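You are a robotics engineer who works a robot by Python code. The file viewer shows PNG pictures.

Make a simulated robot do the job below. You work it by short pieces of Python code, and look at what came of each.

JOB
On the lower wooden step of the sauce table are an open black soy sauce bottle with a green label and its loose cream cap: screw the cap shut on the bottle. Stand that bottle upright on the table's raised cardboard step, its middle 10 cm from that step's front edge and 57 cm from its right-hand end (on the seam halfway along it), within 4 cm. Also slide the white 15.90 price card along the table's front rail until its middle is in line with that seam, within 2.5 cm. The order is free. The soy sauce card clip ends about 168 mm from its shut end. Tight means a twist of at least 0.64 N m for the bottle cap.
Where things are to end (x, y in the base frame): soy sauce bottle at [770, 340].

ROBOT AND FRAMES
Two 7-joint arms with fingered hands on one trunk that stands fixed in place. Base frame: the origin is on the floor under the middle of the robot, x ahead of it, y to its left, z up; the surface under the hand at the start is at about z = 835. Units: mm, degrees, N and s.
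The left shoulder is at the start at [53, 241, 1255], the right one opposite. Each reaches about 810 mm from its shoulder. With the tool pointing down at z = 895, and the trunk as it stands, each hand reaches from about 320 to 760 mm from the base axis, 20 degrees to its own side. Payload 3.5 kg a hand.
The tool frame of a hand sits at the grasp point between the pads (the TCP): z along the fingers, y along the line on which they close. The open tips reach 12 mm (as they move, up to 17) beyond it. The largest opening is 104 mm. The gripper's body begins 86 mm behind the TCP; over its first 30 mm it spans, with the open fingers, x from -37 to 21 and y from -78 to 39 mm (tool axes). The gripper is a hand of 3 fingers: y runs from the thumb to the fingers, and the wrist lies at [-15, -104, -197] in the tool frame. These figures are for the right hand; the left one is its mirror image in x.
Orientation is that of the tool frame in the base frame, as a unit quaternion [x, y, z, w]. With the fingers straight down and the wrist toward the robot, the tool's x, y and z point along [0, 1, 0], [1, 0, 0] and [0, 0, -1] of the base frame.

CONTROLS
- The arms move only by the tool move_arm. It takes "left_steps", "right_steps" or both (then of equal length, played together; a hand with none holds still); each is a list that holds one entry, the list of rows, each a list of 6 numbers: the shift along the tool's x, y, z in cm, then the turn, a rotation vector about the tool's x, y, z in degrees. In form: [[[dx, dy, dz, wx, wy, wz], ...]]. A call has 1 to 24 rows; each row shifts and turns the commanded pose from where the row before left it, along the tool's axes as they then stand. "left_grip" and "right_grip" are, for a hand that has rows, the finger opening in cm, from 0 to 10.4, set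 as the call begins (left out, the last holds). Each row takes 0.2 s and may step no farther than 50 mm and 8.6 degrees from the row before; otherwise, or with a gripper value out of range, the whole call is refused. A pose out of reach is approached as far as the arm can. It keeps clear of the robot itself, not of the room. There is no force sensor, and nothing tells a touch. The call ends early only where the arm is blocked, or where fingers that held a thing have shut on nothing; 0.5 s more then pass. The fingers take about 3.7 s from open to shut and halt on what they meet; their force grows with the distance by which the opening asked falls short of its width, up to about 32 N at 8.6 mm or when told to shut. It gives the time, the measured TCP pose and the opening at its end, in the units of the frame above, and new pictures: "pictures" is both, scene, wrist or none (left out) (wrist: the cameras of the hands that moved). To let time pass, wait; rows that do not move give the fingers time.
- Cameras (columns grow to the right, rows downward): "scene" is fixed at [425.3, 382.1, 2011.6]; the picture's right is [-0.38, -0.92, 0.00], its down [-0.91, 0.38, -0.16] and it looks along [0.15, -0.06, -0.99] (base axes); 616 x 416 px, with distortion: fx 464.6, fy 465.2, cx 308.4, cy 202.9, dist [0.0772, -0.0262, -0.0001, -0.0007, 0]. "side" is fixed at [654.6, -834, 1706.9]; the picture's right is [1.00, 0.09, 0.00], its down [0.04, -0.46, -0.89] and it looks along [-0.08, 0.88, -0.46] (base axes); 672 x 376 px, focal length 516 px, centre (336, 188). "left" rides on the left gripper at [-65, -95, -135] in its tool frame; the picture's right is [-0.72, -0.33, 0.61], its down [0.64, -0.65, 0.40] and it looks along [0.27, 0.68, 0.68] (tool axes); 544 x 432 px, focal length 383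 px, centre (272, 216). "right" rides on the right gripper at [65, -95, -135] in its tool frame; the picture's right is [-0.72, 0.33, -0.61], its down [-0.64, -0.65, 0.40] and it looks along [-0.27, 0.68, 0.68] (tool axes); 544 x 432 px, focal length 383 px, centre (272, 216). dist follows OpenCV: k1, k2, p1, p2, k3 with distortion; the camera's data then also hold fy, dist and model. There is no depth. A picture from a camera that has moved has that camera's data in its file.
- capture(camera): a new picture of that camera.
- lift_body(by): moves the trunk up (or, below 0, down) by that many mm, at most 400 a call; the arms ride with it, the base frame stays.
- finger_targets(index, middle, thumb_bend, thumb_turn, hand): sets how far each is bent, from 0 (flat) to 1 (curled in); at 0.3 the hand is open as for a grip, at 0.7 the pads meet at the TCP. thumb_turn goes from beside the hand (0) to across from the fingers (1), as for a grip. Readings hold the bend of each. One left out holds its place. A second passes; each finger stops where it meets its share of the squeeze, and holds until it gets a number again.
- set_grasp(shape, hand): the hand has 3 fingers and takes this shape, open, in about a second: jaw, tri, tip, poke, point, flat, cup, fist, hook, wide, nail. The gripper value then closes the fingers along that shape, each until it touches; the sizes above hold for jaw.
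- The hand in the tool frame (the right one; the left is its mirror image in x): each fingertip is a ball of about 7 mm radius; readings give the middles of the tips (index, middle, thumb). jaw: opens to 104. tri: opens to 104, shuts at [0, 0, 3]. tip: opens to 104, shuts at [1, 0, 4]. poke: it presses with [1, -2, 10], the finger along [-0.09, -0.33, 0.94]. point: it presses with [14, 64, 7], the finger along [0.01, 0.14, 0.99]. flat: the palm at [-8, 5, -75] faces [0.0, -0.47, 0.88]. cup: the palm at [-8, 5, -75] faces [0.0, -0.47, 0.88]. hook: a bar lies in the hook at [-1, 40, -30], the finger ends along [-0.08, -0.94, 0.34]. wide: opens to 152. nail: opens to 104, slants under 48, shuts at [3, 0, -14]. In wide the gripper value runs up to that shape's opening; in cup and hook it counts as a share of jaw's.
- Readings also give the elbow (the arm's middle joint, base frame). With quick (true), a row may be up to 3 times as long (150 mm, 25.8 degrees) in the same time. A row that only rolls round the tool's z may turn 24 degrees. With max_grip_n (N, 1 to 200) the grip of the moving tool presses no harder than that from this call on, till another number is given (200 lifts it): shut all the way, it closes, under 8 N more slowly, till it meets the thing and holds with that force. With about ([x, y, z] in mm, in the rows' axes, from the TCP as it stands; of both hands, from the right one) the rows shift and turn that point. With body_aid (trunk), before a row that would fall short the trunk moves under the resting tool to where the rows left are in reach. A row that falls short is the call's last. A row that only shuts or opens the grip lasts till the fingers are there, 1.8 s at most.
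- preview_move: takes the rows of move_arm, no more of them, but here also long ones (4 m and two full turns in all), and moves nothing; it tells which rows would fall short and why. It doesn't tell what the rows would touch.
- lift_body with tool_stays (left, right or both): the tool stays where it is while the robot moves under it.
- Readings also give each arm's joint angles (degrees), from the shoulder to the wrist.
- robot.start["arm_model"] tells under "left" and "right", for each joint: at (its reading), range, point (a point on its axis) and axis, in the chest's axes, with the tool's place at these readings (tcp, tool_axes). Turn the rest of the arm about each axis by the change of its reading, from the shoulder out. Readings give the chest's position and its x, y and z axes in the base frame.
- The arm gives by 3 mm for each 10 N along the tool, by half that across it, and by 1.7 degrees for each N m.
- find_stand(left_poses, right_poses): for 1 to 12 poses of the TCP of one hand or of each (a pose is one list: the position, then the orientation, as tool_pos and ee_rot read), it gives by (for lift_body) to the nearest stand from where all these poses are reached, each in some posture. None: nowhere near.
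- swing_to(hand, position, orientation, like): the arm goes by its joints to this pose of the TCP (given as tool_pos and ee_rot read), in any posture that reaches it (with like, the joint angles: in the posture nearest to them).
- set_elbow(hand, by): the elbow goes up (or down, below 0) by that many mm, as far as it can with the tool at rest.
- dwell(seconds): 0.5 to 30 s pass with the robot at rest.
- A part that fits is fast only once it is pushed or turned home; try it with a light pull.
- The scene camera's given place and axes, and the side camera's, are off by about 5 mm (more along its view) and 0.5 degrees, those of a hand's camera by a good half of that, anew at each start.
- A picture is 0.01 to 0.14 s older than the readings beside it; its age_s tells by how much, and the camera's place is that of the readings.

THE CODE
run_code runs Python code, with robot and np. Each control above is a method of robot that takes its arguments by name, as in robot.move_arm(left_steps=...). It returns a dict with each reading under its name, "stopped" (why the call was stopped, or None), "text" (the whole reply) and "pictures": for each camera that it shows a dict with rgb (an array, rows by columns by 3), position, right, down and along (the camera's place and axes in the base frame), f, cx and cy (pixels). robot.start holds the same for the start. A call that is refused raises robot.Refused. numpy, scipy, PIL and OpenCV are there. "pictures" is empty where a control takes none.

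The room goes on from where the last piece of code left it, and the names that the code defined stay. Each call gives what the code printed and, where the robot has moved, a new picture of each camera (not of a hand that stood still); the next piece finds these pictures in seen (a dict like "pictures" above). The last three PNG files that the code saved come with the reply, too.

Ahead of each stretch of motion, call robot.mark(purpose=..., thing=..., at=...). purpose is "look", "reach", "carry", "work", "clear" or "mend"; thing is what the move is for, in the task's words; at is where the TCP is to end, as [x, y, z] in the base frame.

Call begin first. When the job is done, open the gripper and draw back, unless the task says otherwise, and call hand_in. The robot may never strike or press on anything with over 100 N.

Request:
begin()

```text
The code runs in /workdir/runs/start0.
time: 0.0
left_tool_pos: [298.5, 375.9, 1331.3]
left_ee_rot: [0.708, 0.707, 0.0, 0.0]
left_gripper_width: 103.5
left_shape: jaw
left_bend: [0.3, 0.3, 0.3, 0.97]
left_fingertips: [[-5.8, 58.0, 2.7], [10.6, 58.8, 3.9], [0.5, -58.8, 2.1]]
left_joint angles: [42.6, 113.6, 12.3, 119.3, 116.6, -88.8, 31.5]
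left_elbow: [0.7, 512.7, 1375.6]
right_tool_pos: [468.1, 84.1, 1260.7]
right_ee_rot: [0.708, 0.706, 0.001, 0.0]
right_gripper_width: 103.7
right_shape: jaw
right_bend: [0.3, 0.3, 0.3, 0.97]
right_fingertips: [[6.3, 58.1, 3.4], [-10.3, 59.4, 4.0], [-0.6, -58.7, 1.9]]
right_joint angles: [124.5, -2.0, -85.1, 79.5, -98.6, 93.7, -99.1]
right_elbow: [313.7, -200.6, 1405.1]
trunk travel left (down, up): [-350.0, 404.0]
chest position: [31.8, 0.2, 1256.6]
chest axes: [[0.9959, 0.0, -0.0906], [0.0, 1.0, 0.0], [0.0906, 0.0, 0.9959]]
at 0 s; pictures: scene, right, left, side
```

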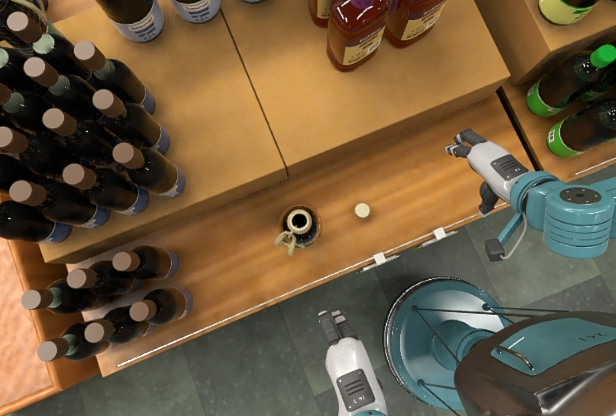

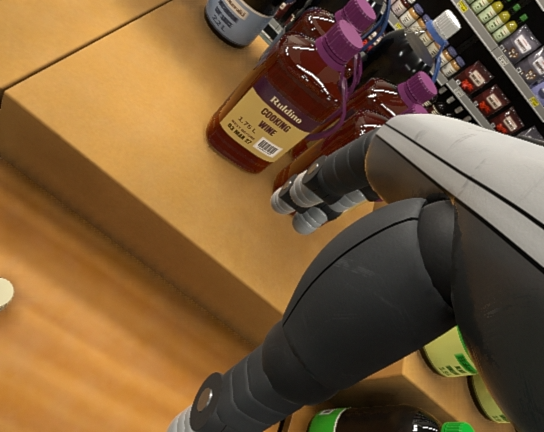

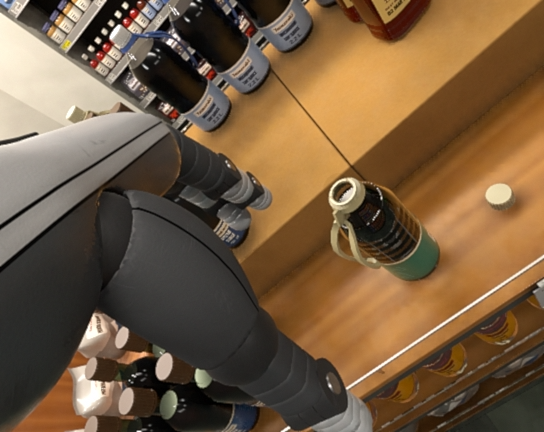

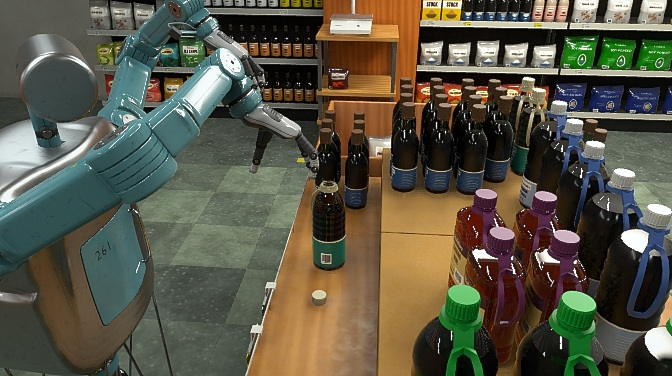

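```python
import numpy as np, cv2, json
from PIL import Image
S=robot.start
print(S.keys())
for k,v in S['pictures'].items():
    print(k,{a:(b if a!='rgb' else b.shape) for a,b in v.items()})
print(json.dumps(S['arm_model'],default=lambda x: np.array(x).tolist()))
def up(p,name,box=None,s=3):
    im=Image.fromarray(p['rgb'] if isinstance(p,dict) else p)
    if box: im=im.crop(box)
    im.resize((int(im.width*s),int(im.height*s)),Image.BICUBIC).save(name)
P0=S['pictures']
up(P0['scene'],'a.png',(240,140,500,300),5)
up(P0['side'],'b.png',(220,150,420,376),5)
up(P0['left'],'c.png',(300,140,544,360),5)
```

```text
dict_keys(['stopped', 'text', 'time', 'left_tool_pos', 'left_ee_rot', 'left_gripper_width', 'left_shape', 'left_bend', 'left_fingertips', 'left_joint angles', 'left_elbow', 'right_tool_pos', 'right_ee_rot', 'right_gripper_width', 'right_shape', 'right_bend', 'right_fingertips', 'right_joint angles', 'right_elbow', 'trunk travel left (down, up)', 'chest position', 'chest axes', 'pictures', 'arm_model'])
scene {'position': array([ 425.3,  382.1, 2011.6]), 'right': array([-0.3826, -0.9239,  0.    ]), 'down': array([-0.9124,  0.3778, -0.1576]), 'along': array([ 0.1456, -0.0603, -0.9875]), 'f': 464.6, 'cx': 308.4, 'cy': 202.9, 'fy': 465.2, 'dist': array([ 0.0772, -0.0262, -0.0001, -0.0007,  0.    ]), 'model': 'radial', 'age_s': 0.128, 'rgb': (416, 616, 3)}
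right {'position': array([ 373. ,  148.2, 1395.8]), 'right': array([ 0.3272, -0.7196,  0.6125]), 'down': array([-0.6525, -0.6408, -0.4043]), 'along': array([ 0.6835, -0.2674, -0.6792]), 'f': 383.3, 'cx': 272.0, 'cy': 216.0, 'age_s': 0.122, 'rgb': (432, 544, 3)}
left {'position': array([ 203.3,  310.5, 1466.5]), 'right': array([-0.3268, -0.7189, -0.6134]), 'down': array([-0.6517,  0.6416, -0.4046]), 'along': array([ 0.6845,  0.2676, -0.6782]), 'f': 383.3, 'cx': 272.0, 'cy': 216.0, 'age_s': 0.1, 'rgb': (432, 544, 3)}
side {'position': array([ 654.6, -834. , 1706.9]), 'right': array([0.9959, 0.0902, 0.    ]), 'down': array([ 0.0416, -0.4589, -0.8875]), 'along': array([-0.0801,  0.8839, -0.4608]), 'f': 516.5, 'cx': 336.0, 'cy': 188.0, 'age_s': 0.124, 'rgb': (376, 672, 3)}
{"left": {"at": [42.61, 113.64, 12.26, 119.3, 116.63, -88.83, 31.49], "range": [[-66.0, 170.0], [-23.0, 147.0], [-147.0, 147.0], [2.0, 144.0], [-164.0, 164.0], [-115.0, 115.0], [-172.0, 172.0]], "point": [[20.0, 173.5, 0.0], [20.0, 240.5, 0.0], [-4.6, 323.4, 26.7], [-45.0, 514.4, 112.1], [14.0, 489.6, 180.5], [136.1, 390.6, 286.0], [173.0, 390.7, 245.3]], "axis": [[0.0, -1.0, 0.0], [0.736, 0.0, 0.6769], [0.2714, -0.9161, -0.2951], [0.7623, 0.3918, -0.5151], [-0.6452, 0.5226, -0.5574], [-0.3871, -0.8525, -0.3512], [-0.6717, -0.0002, 0.7408]], "slides": [false, false, false, false, false, false, false], "tcp": [258.0, 375.6, 99.0], "tool_axes": [[0.0002, 1.0, 0.0004], [0.9959, -0.0002, 0.0906], [0.0906, 0.0004, -0.9959]]}, "right": {"at": [124.45, -1.96, -85.07, 79.46, -98.56, 93.66, -99.13], "range": [[-66.0, 170.0], [-23.0, 147.0], [-147.0, 147.0], [2.0, 144.0], [-164.0, 164.0], [-115.0, 115.0], [-172.0, 172.0]], "point": [[20.0, -173.5, 0.0], [20.0, -240.5, 0.0], [94.6, -237.4, 51.2], [266.4, -201.6, 172.0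], [296.8, -118.1, 201.4], [311.0, 68.4, 230.6], [348.0, 68.4, 189.8]], "axis": [[0.0, -1.0, 0.0], [0.5657, 0.0, -0.8246], [0.8241, 0.0342, 0.5654], [-0.5612, -0.0858, 0.8232], [0.0754, 0.9852, 0.1541], [-0.7316, 0.1597, -0.6628], [0.6714, -0.0003, -0.7411]], "slides": [false, false, false, false, false, false, false], "tcp": [432.9, 83.5, 43.6], "tool_axes": [[0.001, 1.0, 0.0005], [0.9959, -0.001, 0.0902], [0.0902, 0.0004, -0.9959]]}}
at 0 s; pictures: a.png, b.png, c.png
```

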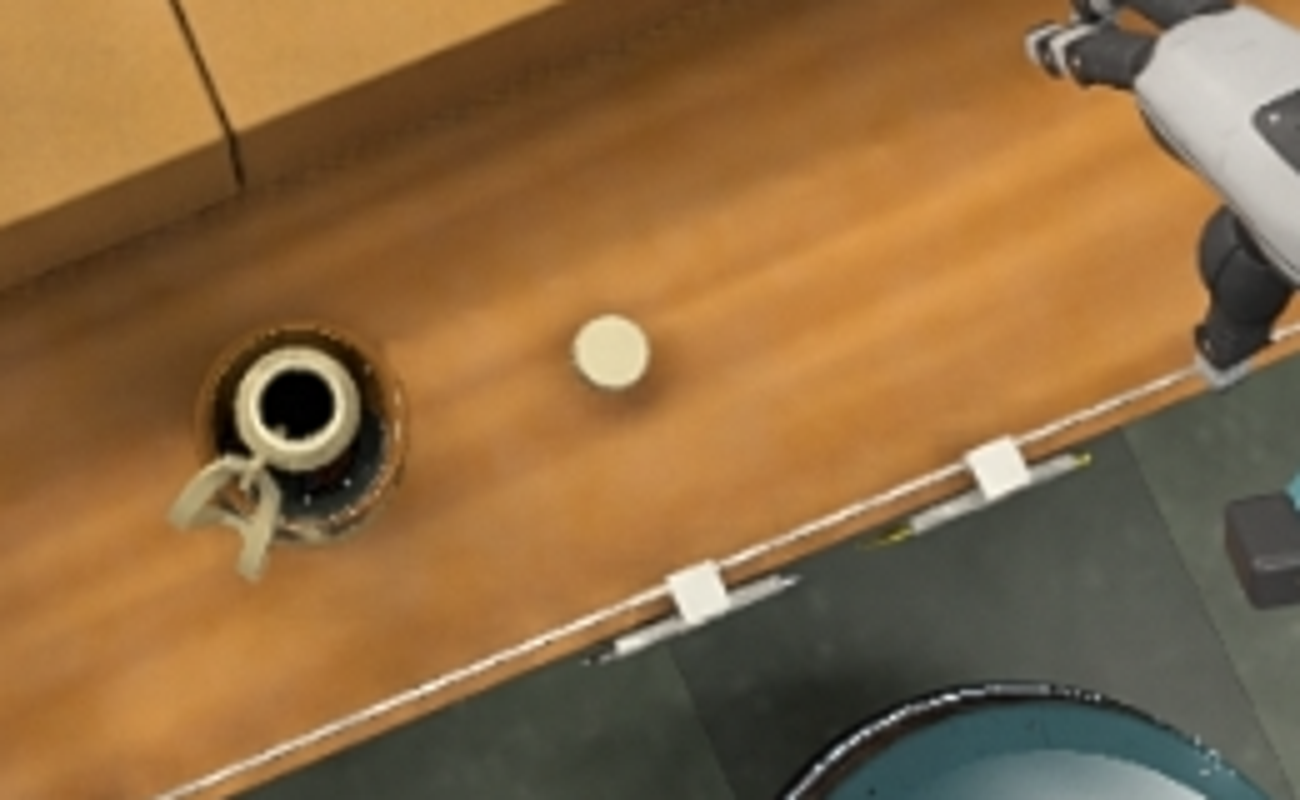

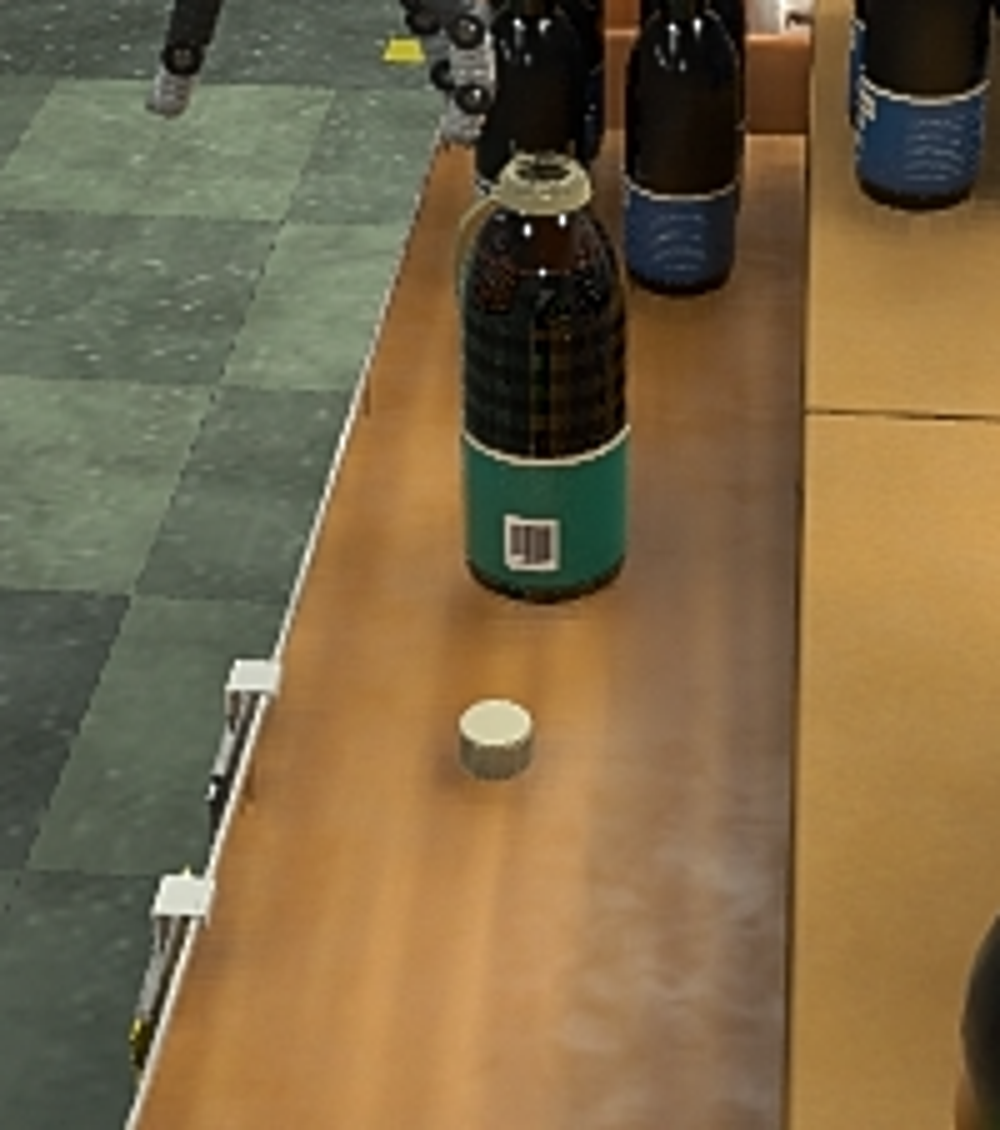

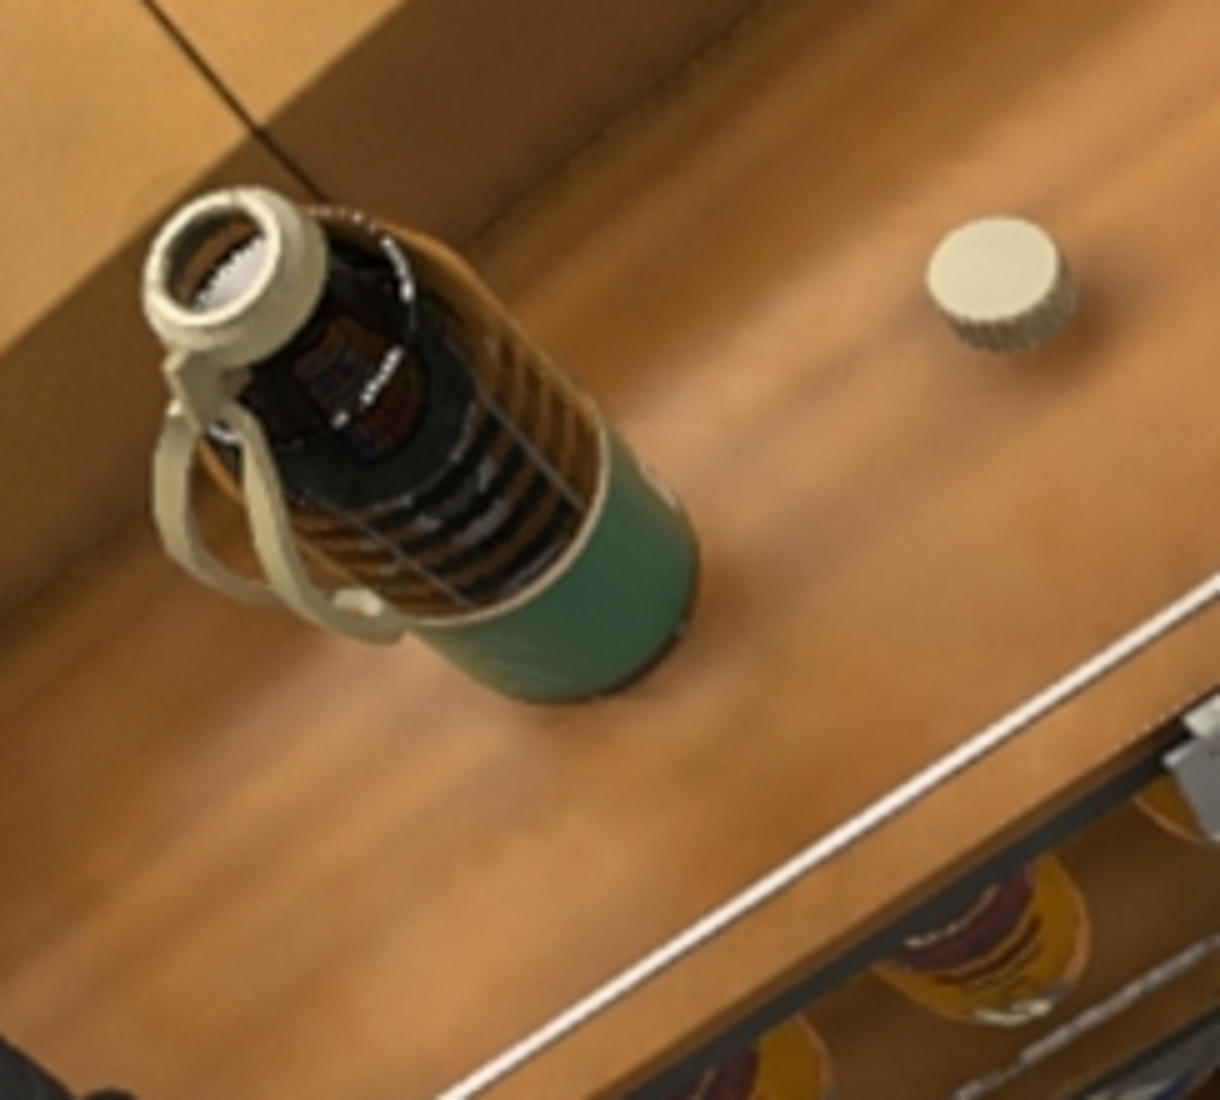

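```python
from scipy.spatial.transform import Rotation as R
np.set_printoptions(precision=1,suppress=True,linewidth=160)
def ray(p,u,v):
    if 'dist' in p:
        K=np.array([[p['f'],0,p['cx']],[0,p['fy'],p['cy']],[0,0,1]])
        x,y=cv2.undistortPoints(np.array([[[u,v]]],float),K,np.array(p['dist']))[0,0]
    else:
        x,y=(u-p['cx'])/p['f'],(v-p['cy'])/p['f']
    d=p['along']+x*p['right']+y*p['down']
    return np.array(p['position'],float),d/np.linalg.norm(d)
def proj(p,X):
    X=np.atleast_2d(np.array(X,float))-p['position']
    z=X@p['along'];x=X@p['right']/z;y=X@p['down']/z
    if 'dist' in p:
        k1,k2,p1,p2,k3=p['dist'];r2=x*x+y*y;g=1+k1*r2+k2*r2**2+k3*r2**3
        x,y=x*g+2*p1*x*y+p2*(r2+2*x*x),y*g+p1*(r2+2*y*y)+2*p2*x*y
    return np.squeeze(np.c_[p['cx']+p['f']*x,p['cy']+p.get('fy',p['f'])*y])
def onz(p,u,v,z):
    o,d=ray(p,u,v);return o+d*(z-o[2])/d[2]
def onax(p,u,v,ax,z):
    o,d=ray(p,u,v);return o+d*(z-o[ax])/d[ax]
def tri(*obs):
    A=np.zeros((3,3));b=np.zeros(3);rs=[]
    for p,u,v in obs:
        o,d=ray(p,u,v);M=np.eye(3)-np.outer(d,d);A+=M;b+=M@o;rs.append((o,M))
    X=np.linalg.solve(A,b)
    return X,np.array([np.linalg.norm(M@(X-o)) for o,M in rs])
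sc,sd,lf,rt=P0['scene'],P0['side'],P0['left'],P0['right']
A=lambda X,Y:(sc,240+X/5,140+Y/5)
B=lambda X,Y:(sd,220+X/5,150+Y/5)
C=lambda X,Y:(lf,300+X/5,140+Y/5)
print('cap top',tri(A(611,351),B(495,722),C(994,268)))
print('mouth',tri(A(297,402),B(543,172),C(212,263)))
print('seam top',tri(A(231,135),B(806,411),C(257,130),(rt,3,90)))
print('clip1',tri(A(699,592),B(253,675)))
print('clip2',tri(A(997,468),B(183,892)))
print('seam bottom',onz(*A(243,188),835))
up(P0['right'],'a.png',None,2.5)
up(P0['scene'],'b.png',None,2.5)
up(P0['side'],'c.png',None,2.5)
```

```text
cap top (array([520.7, 195. , 863.4]), array([5.6, 2.8, 3.3]))
mouth (array([ 529.9,  357. , 1094.2]), array([5., 3., 3.]))
seam top (array([669.2, 337. , 969.8]), array([6.9, 0.2, 3.9, 8.1]))
clip1 (array([396.9, 204.5, 878.6]), array([4.2, 4.2]))
clip2 (array([396.8,  46.5, 878. ]), array([4.2, 4.2]))
seam bottom [679.5 332.2 835. ]
at 0 s; pictures: a.png, b.png, c.png
```

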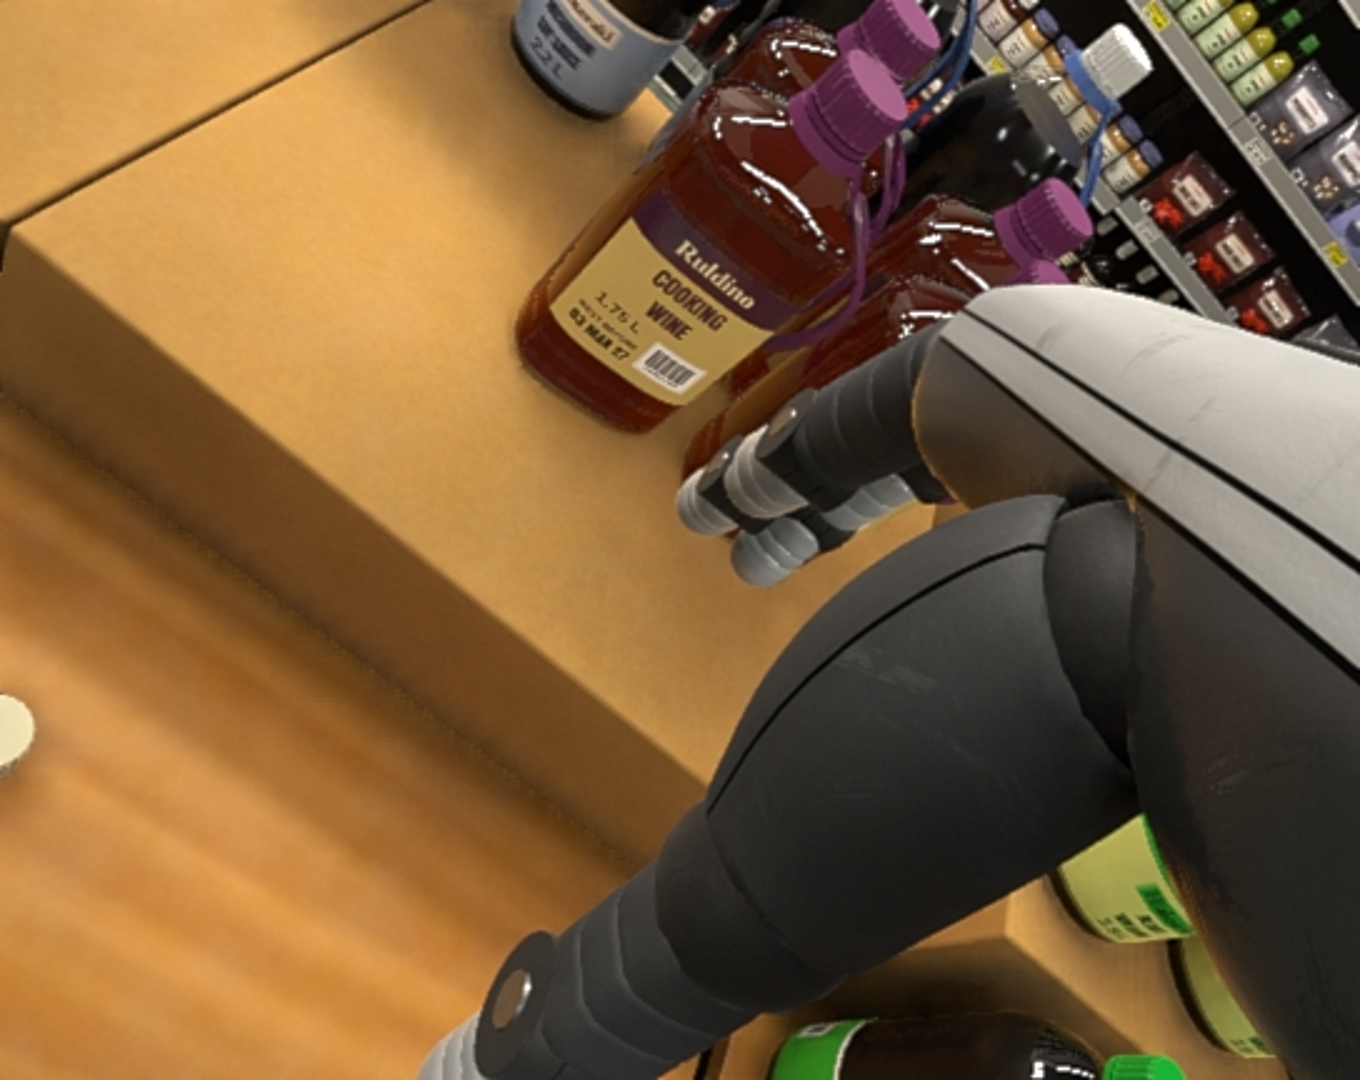

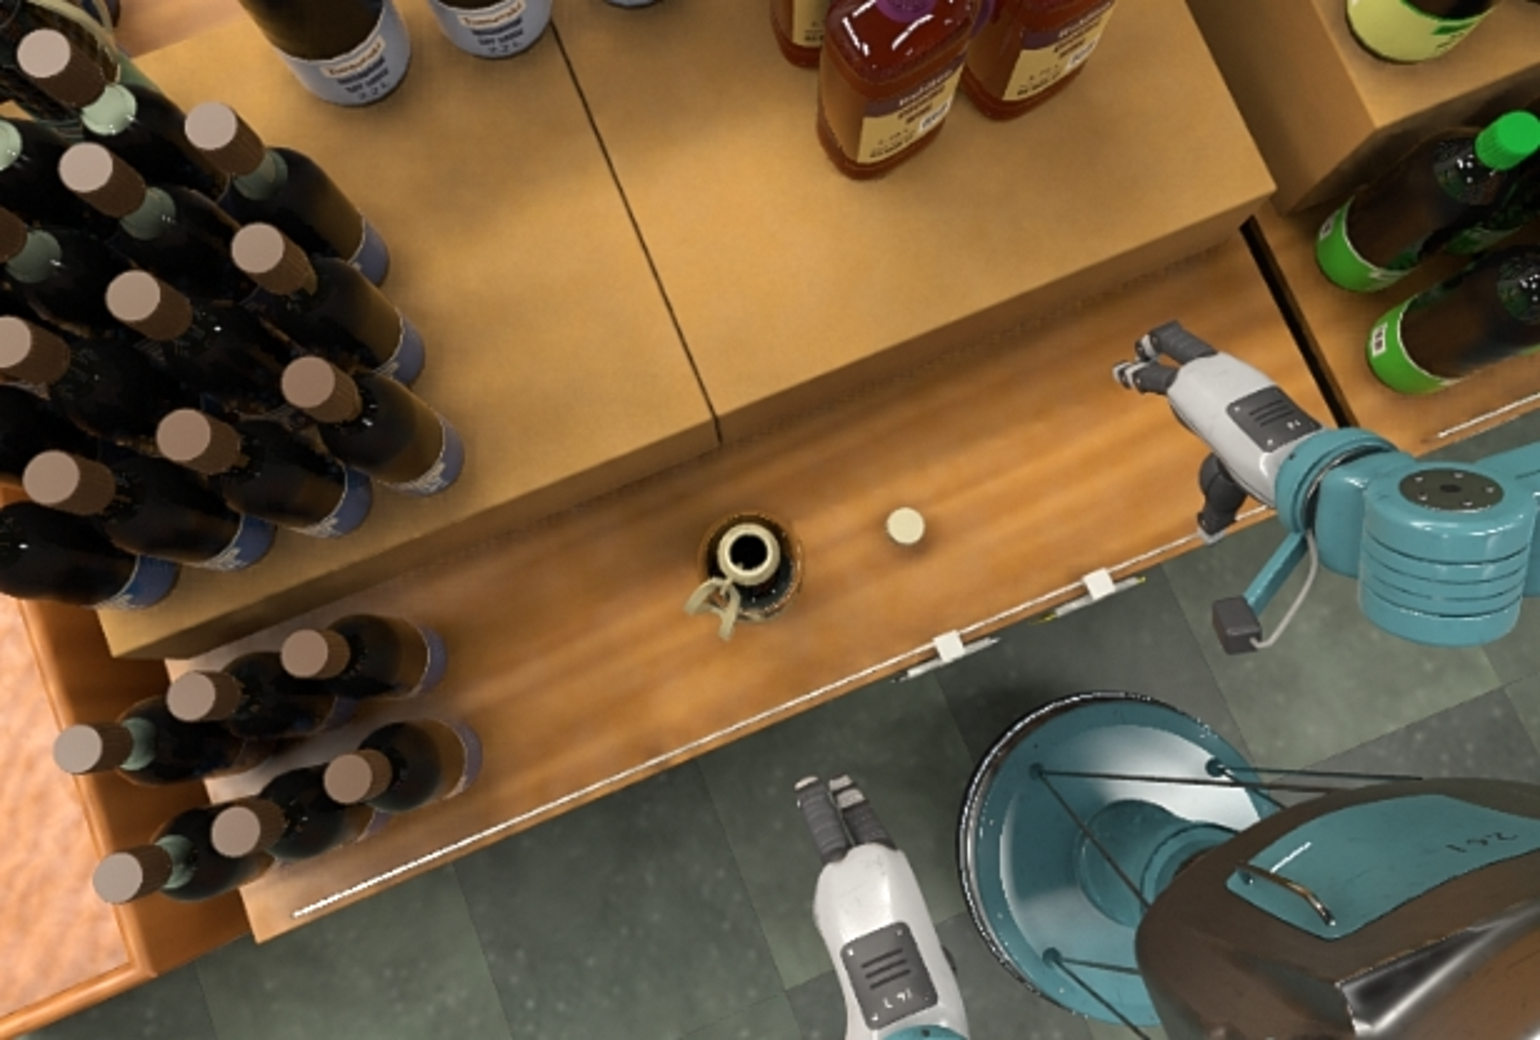

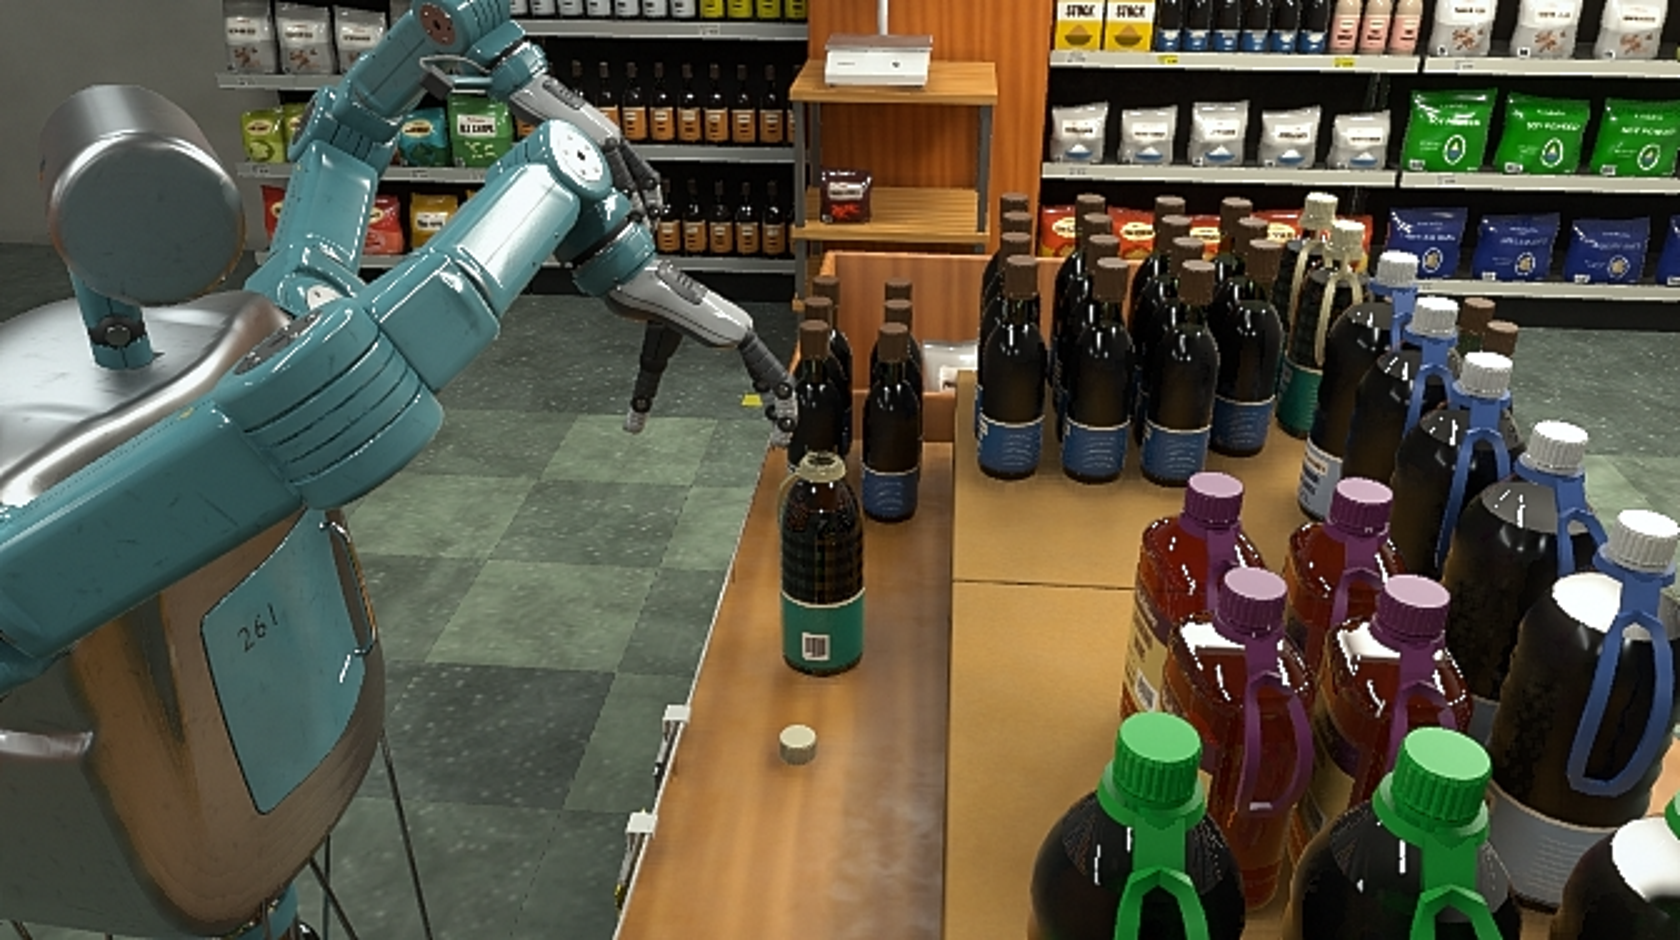

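```python
def zoom(p,name,box,s,pts=None,grid=5,gamma=1.0):
    rgb=p['rgb']
    if gamma!=1: rgb=(255*(rgb/255.)**gamma).astype(np.uint8)
    im=np.array(Image.fromarray(rgb).crop(box).resize((int((box[2]-box[0])*s),int((box[3]-box[1])*s)),Image.LANCZOS)).copy()
    if pts is not None:
        for X in np.atleast_2d(proj(p,pts)):
            cv2.circle(im,(int(round((X[0]-box[0])*s)),int(round((X[1]-box[1])*s))),2,(255,0,255),-1)
    if name: Image.fromarray(im).save(name)
    return im
zoom(sd,'a.png',(240,140,360,230),12,gamma=0.7)
zoom(lf,'b.png',(315,165,395,275),11,gamma=0.8)
zoom(sc,'c.png',(430,60,540,220),8)
print({k:S[k] for k in ['left_tool_pos','left_ee_rot','right_ee_rot']})
```

```text
{'left_tool_pos': [298.5, 375.9, 1331.3], 'left_ee_rot': [0.708, 0.707, 0.0, 0.0], 'right_ee_rot': [0.708, 0.706, 0.001, 0.0]}
at 0 s; pictures: a.png, b.png, c.png
```

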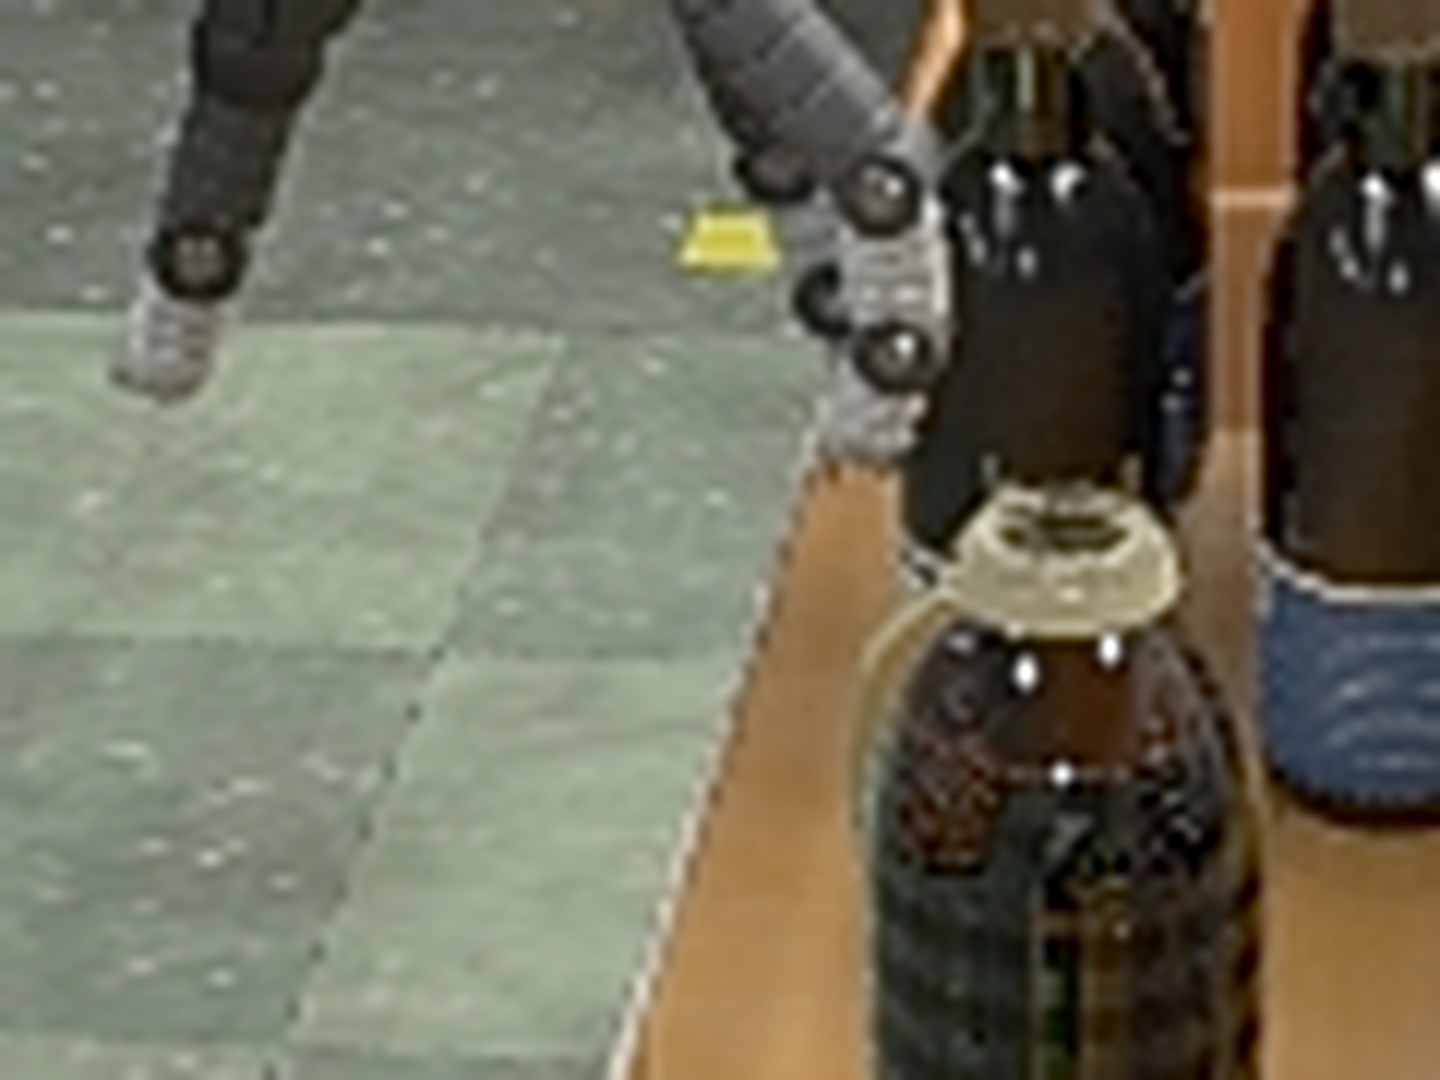

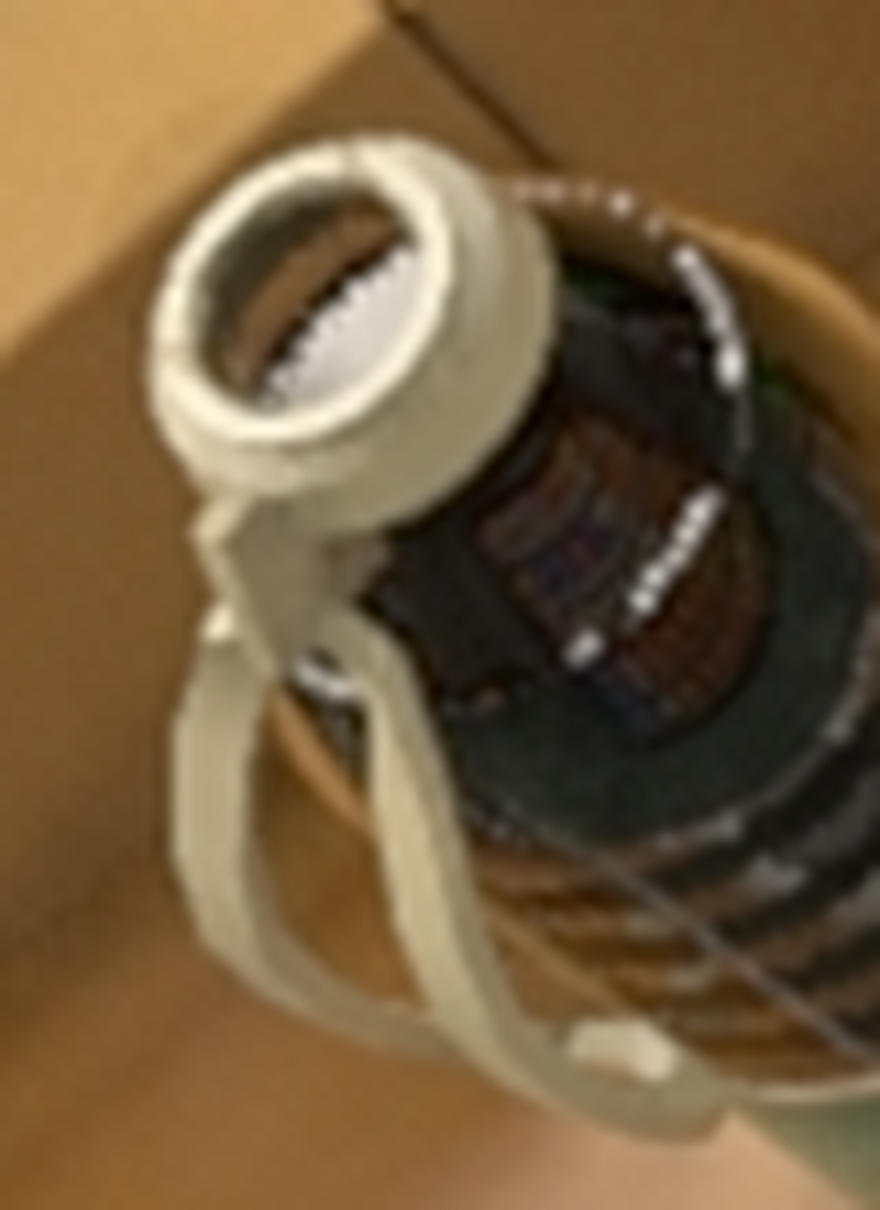

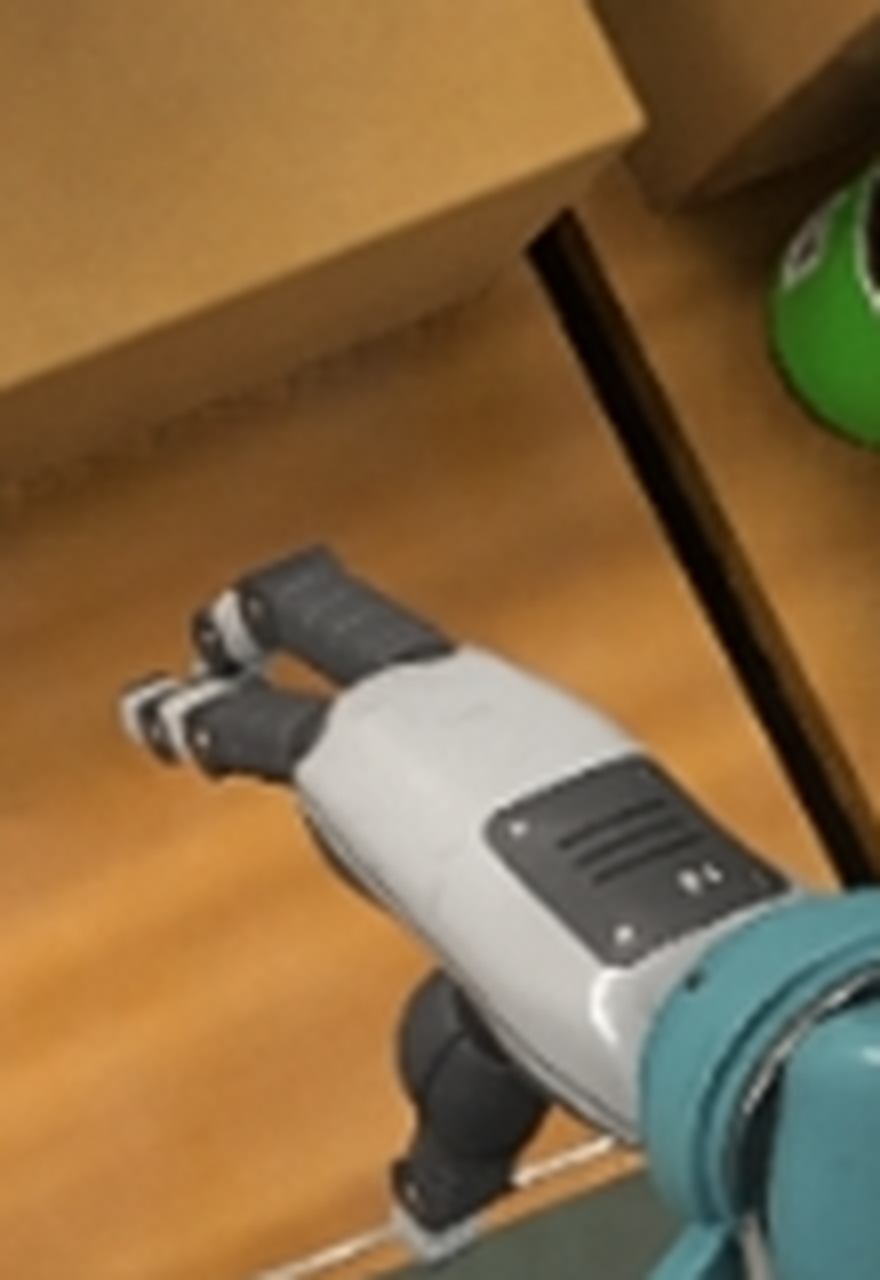

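```python
def pose(r,h): return np.array(r[h+'_tool_pos'],float),R.from_quat(r[h+'_ee_rot'])
def tips(r,h):
    p,q=pose(r,h);return p+q.apply(np.array(r[h+'_fingertips']))
T=np.r_[tips(S,'left'),tips(S,'right')]
for k in P0: print(k,proj(P0[k],T))
a=zoom(sc,None,(305,295,355,345),12,T,gamma=.7);b=zoom(sc,None,(435,120,485,170),12,T,gamma=.7)
c=zoom(sc,None,(460,180,510,230),12,T,gamma=.7);d=zoom(sd,None,(230,140,330,240),6,T,gamma=.7)
Image.fromarray(np.vstack([np.hstack([a,b]),np.hstack([c,d])])).save('a.png')
zoom(lf,'b.png',(0,0,544,432),2.8,T[:3],gamma=.8)
a=zoom(lf,None,(200,150,300,250),7,T[:3],gamma=.7);b=zoom(rt,None,(250,150,350,250),7,T[3:],gamma=.7)
Image.fromarray(np.hstack([a,b])).save('c.png')
```

```text
scene [[334.7 319.4]
 [323.8 323.4]
 [363.8 403.1]
 [447.5 152.6]
 [456.2 148.2]
 [482.5 215.5]]
right [[3438.8 1816.5]
 [3266.4 1789.1]
 [1163.5  332.1]
 [ 284.6  203.7]
 [ 305.2  221.6]
 [ 199.4  423. ]]
left [[ 257.2  205.5]
 [ 237.9  224. ]
 [ 342.3  425.5]
 [ 500.4 -120.9]
 [ 518.  -138.8]
 [ 658.5 -123.1]]
side [[259.   94.2]
 [260.8  92.7]
 [213.1  91.9]
 [313.8 172.8]
 [313.3 176.7]
 [255.6 171.3]]
at 0 s; pictures: a.png, b.png, c.png
```

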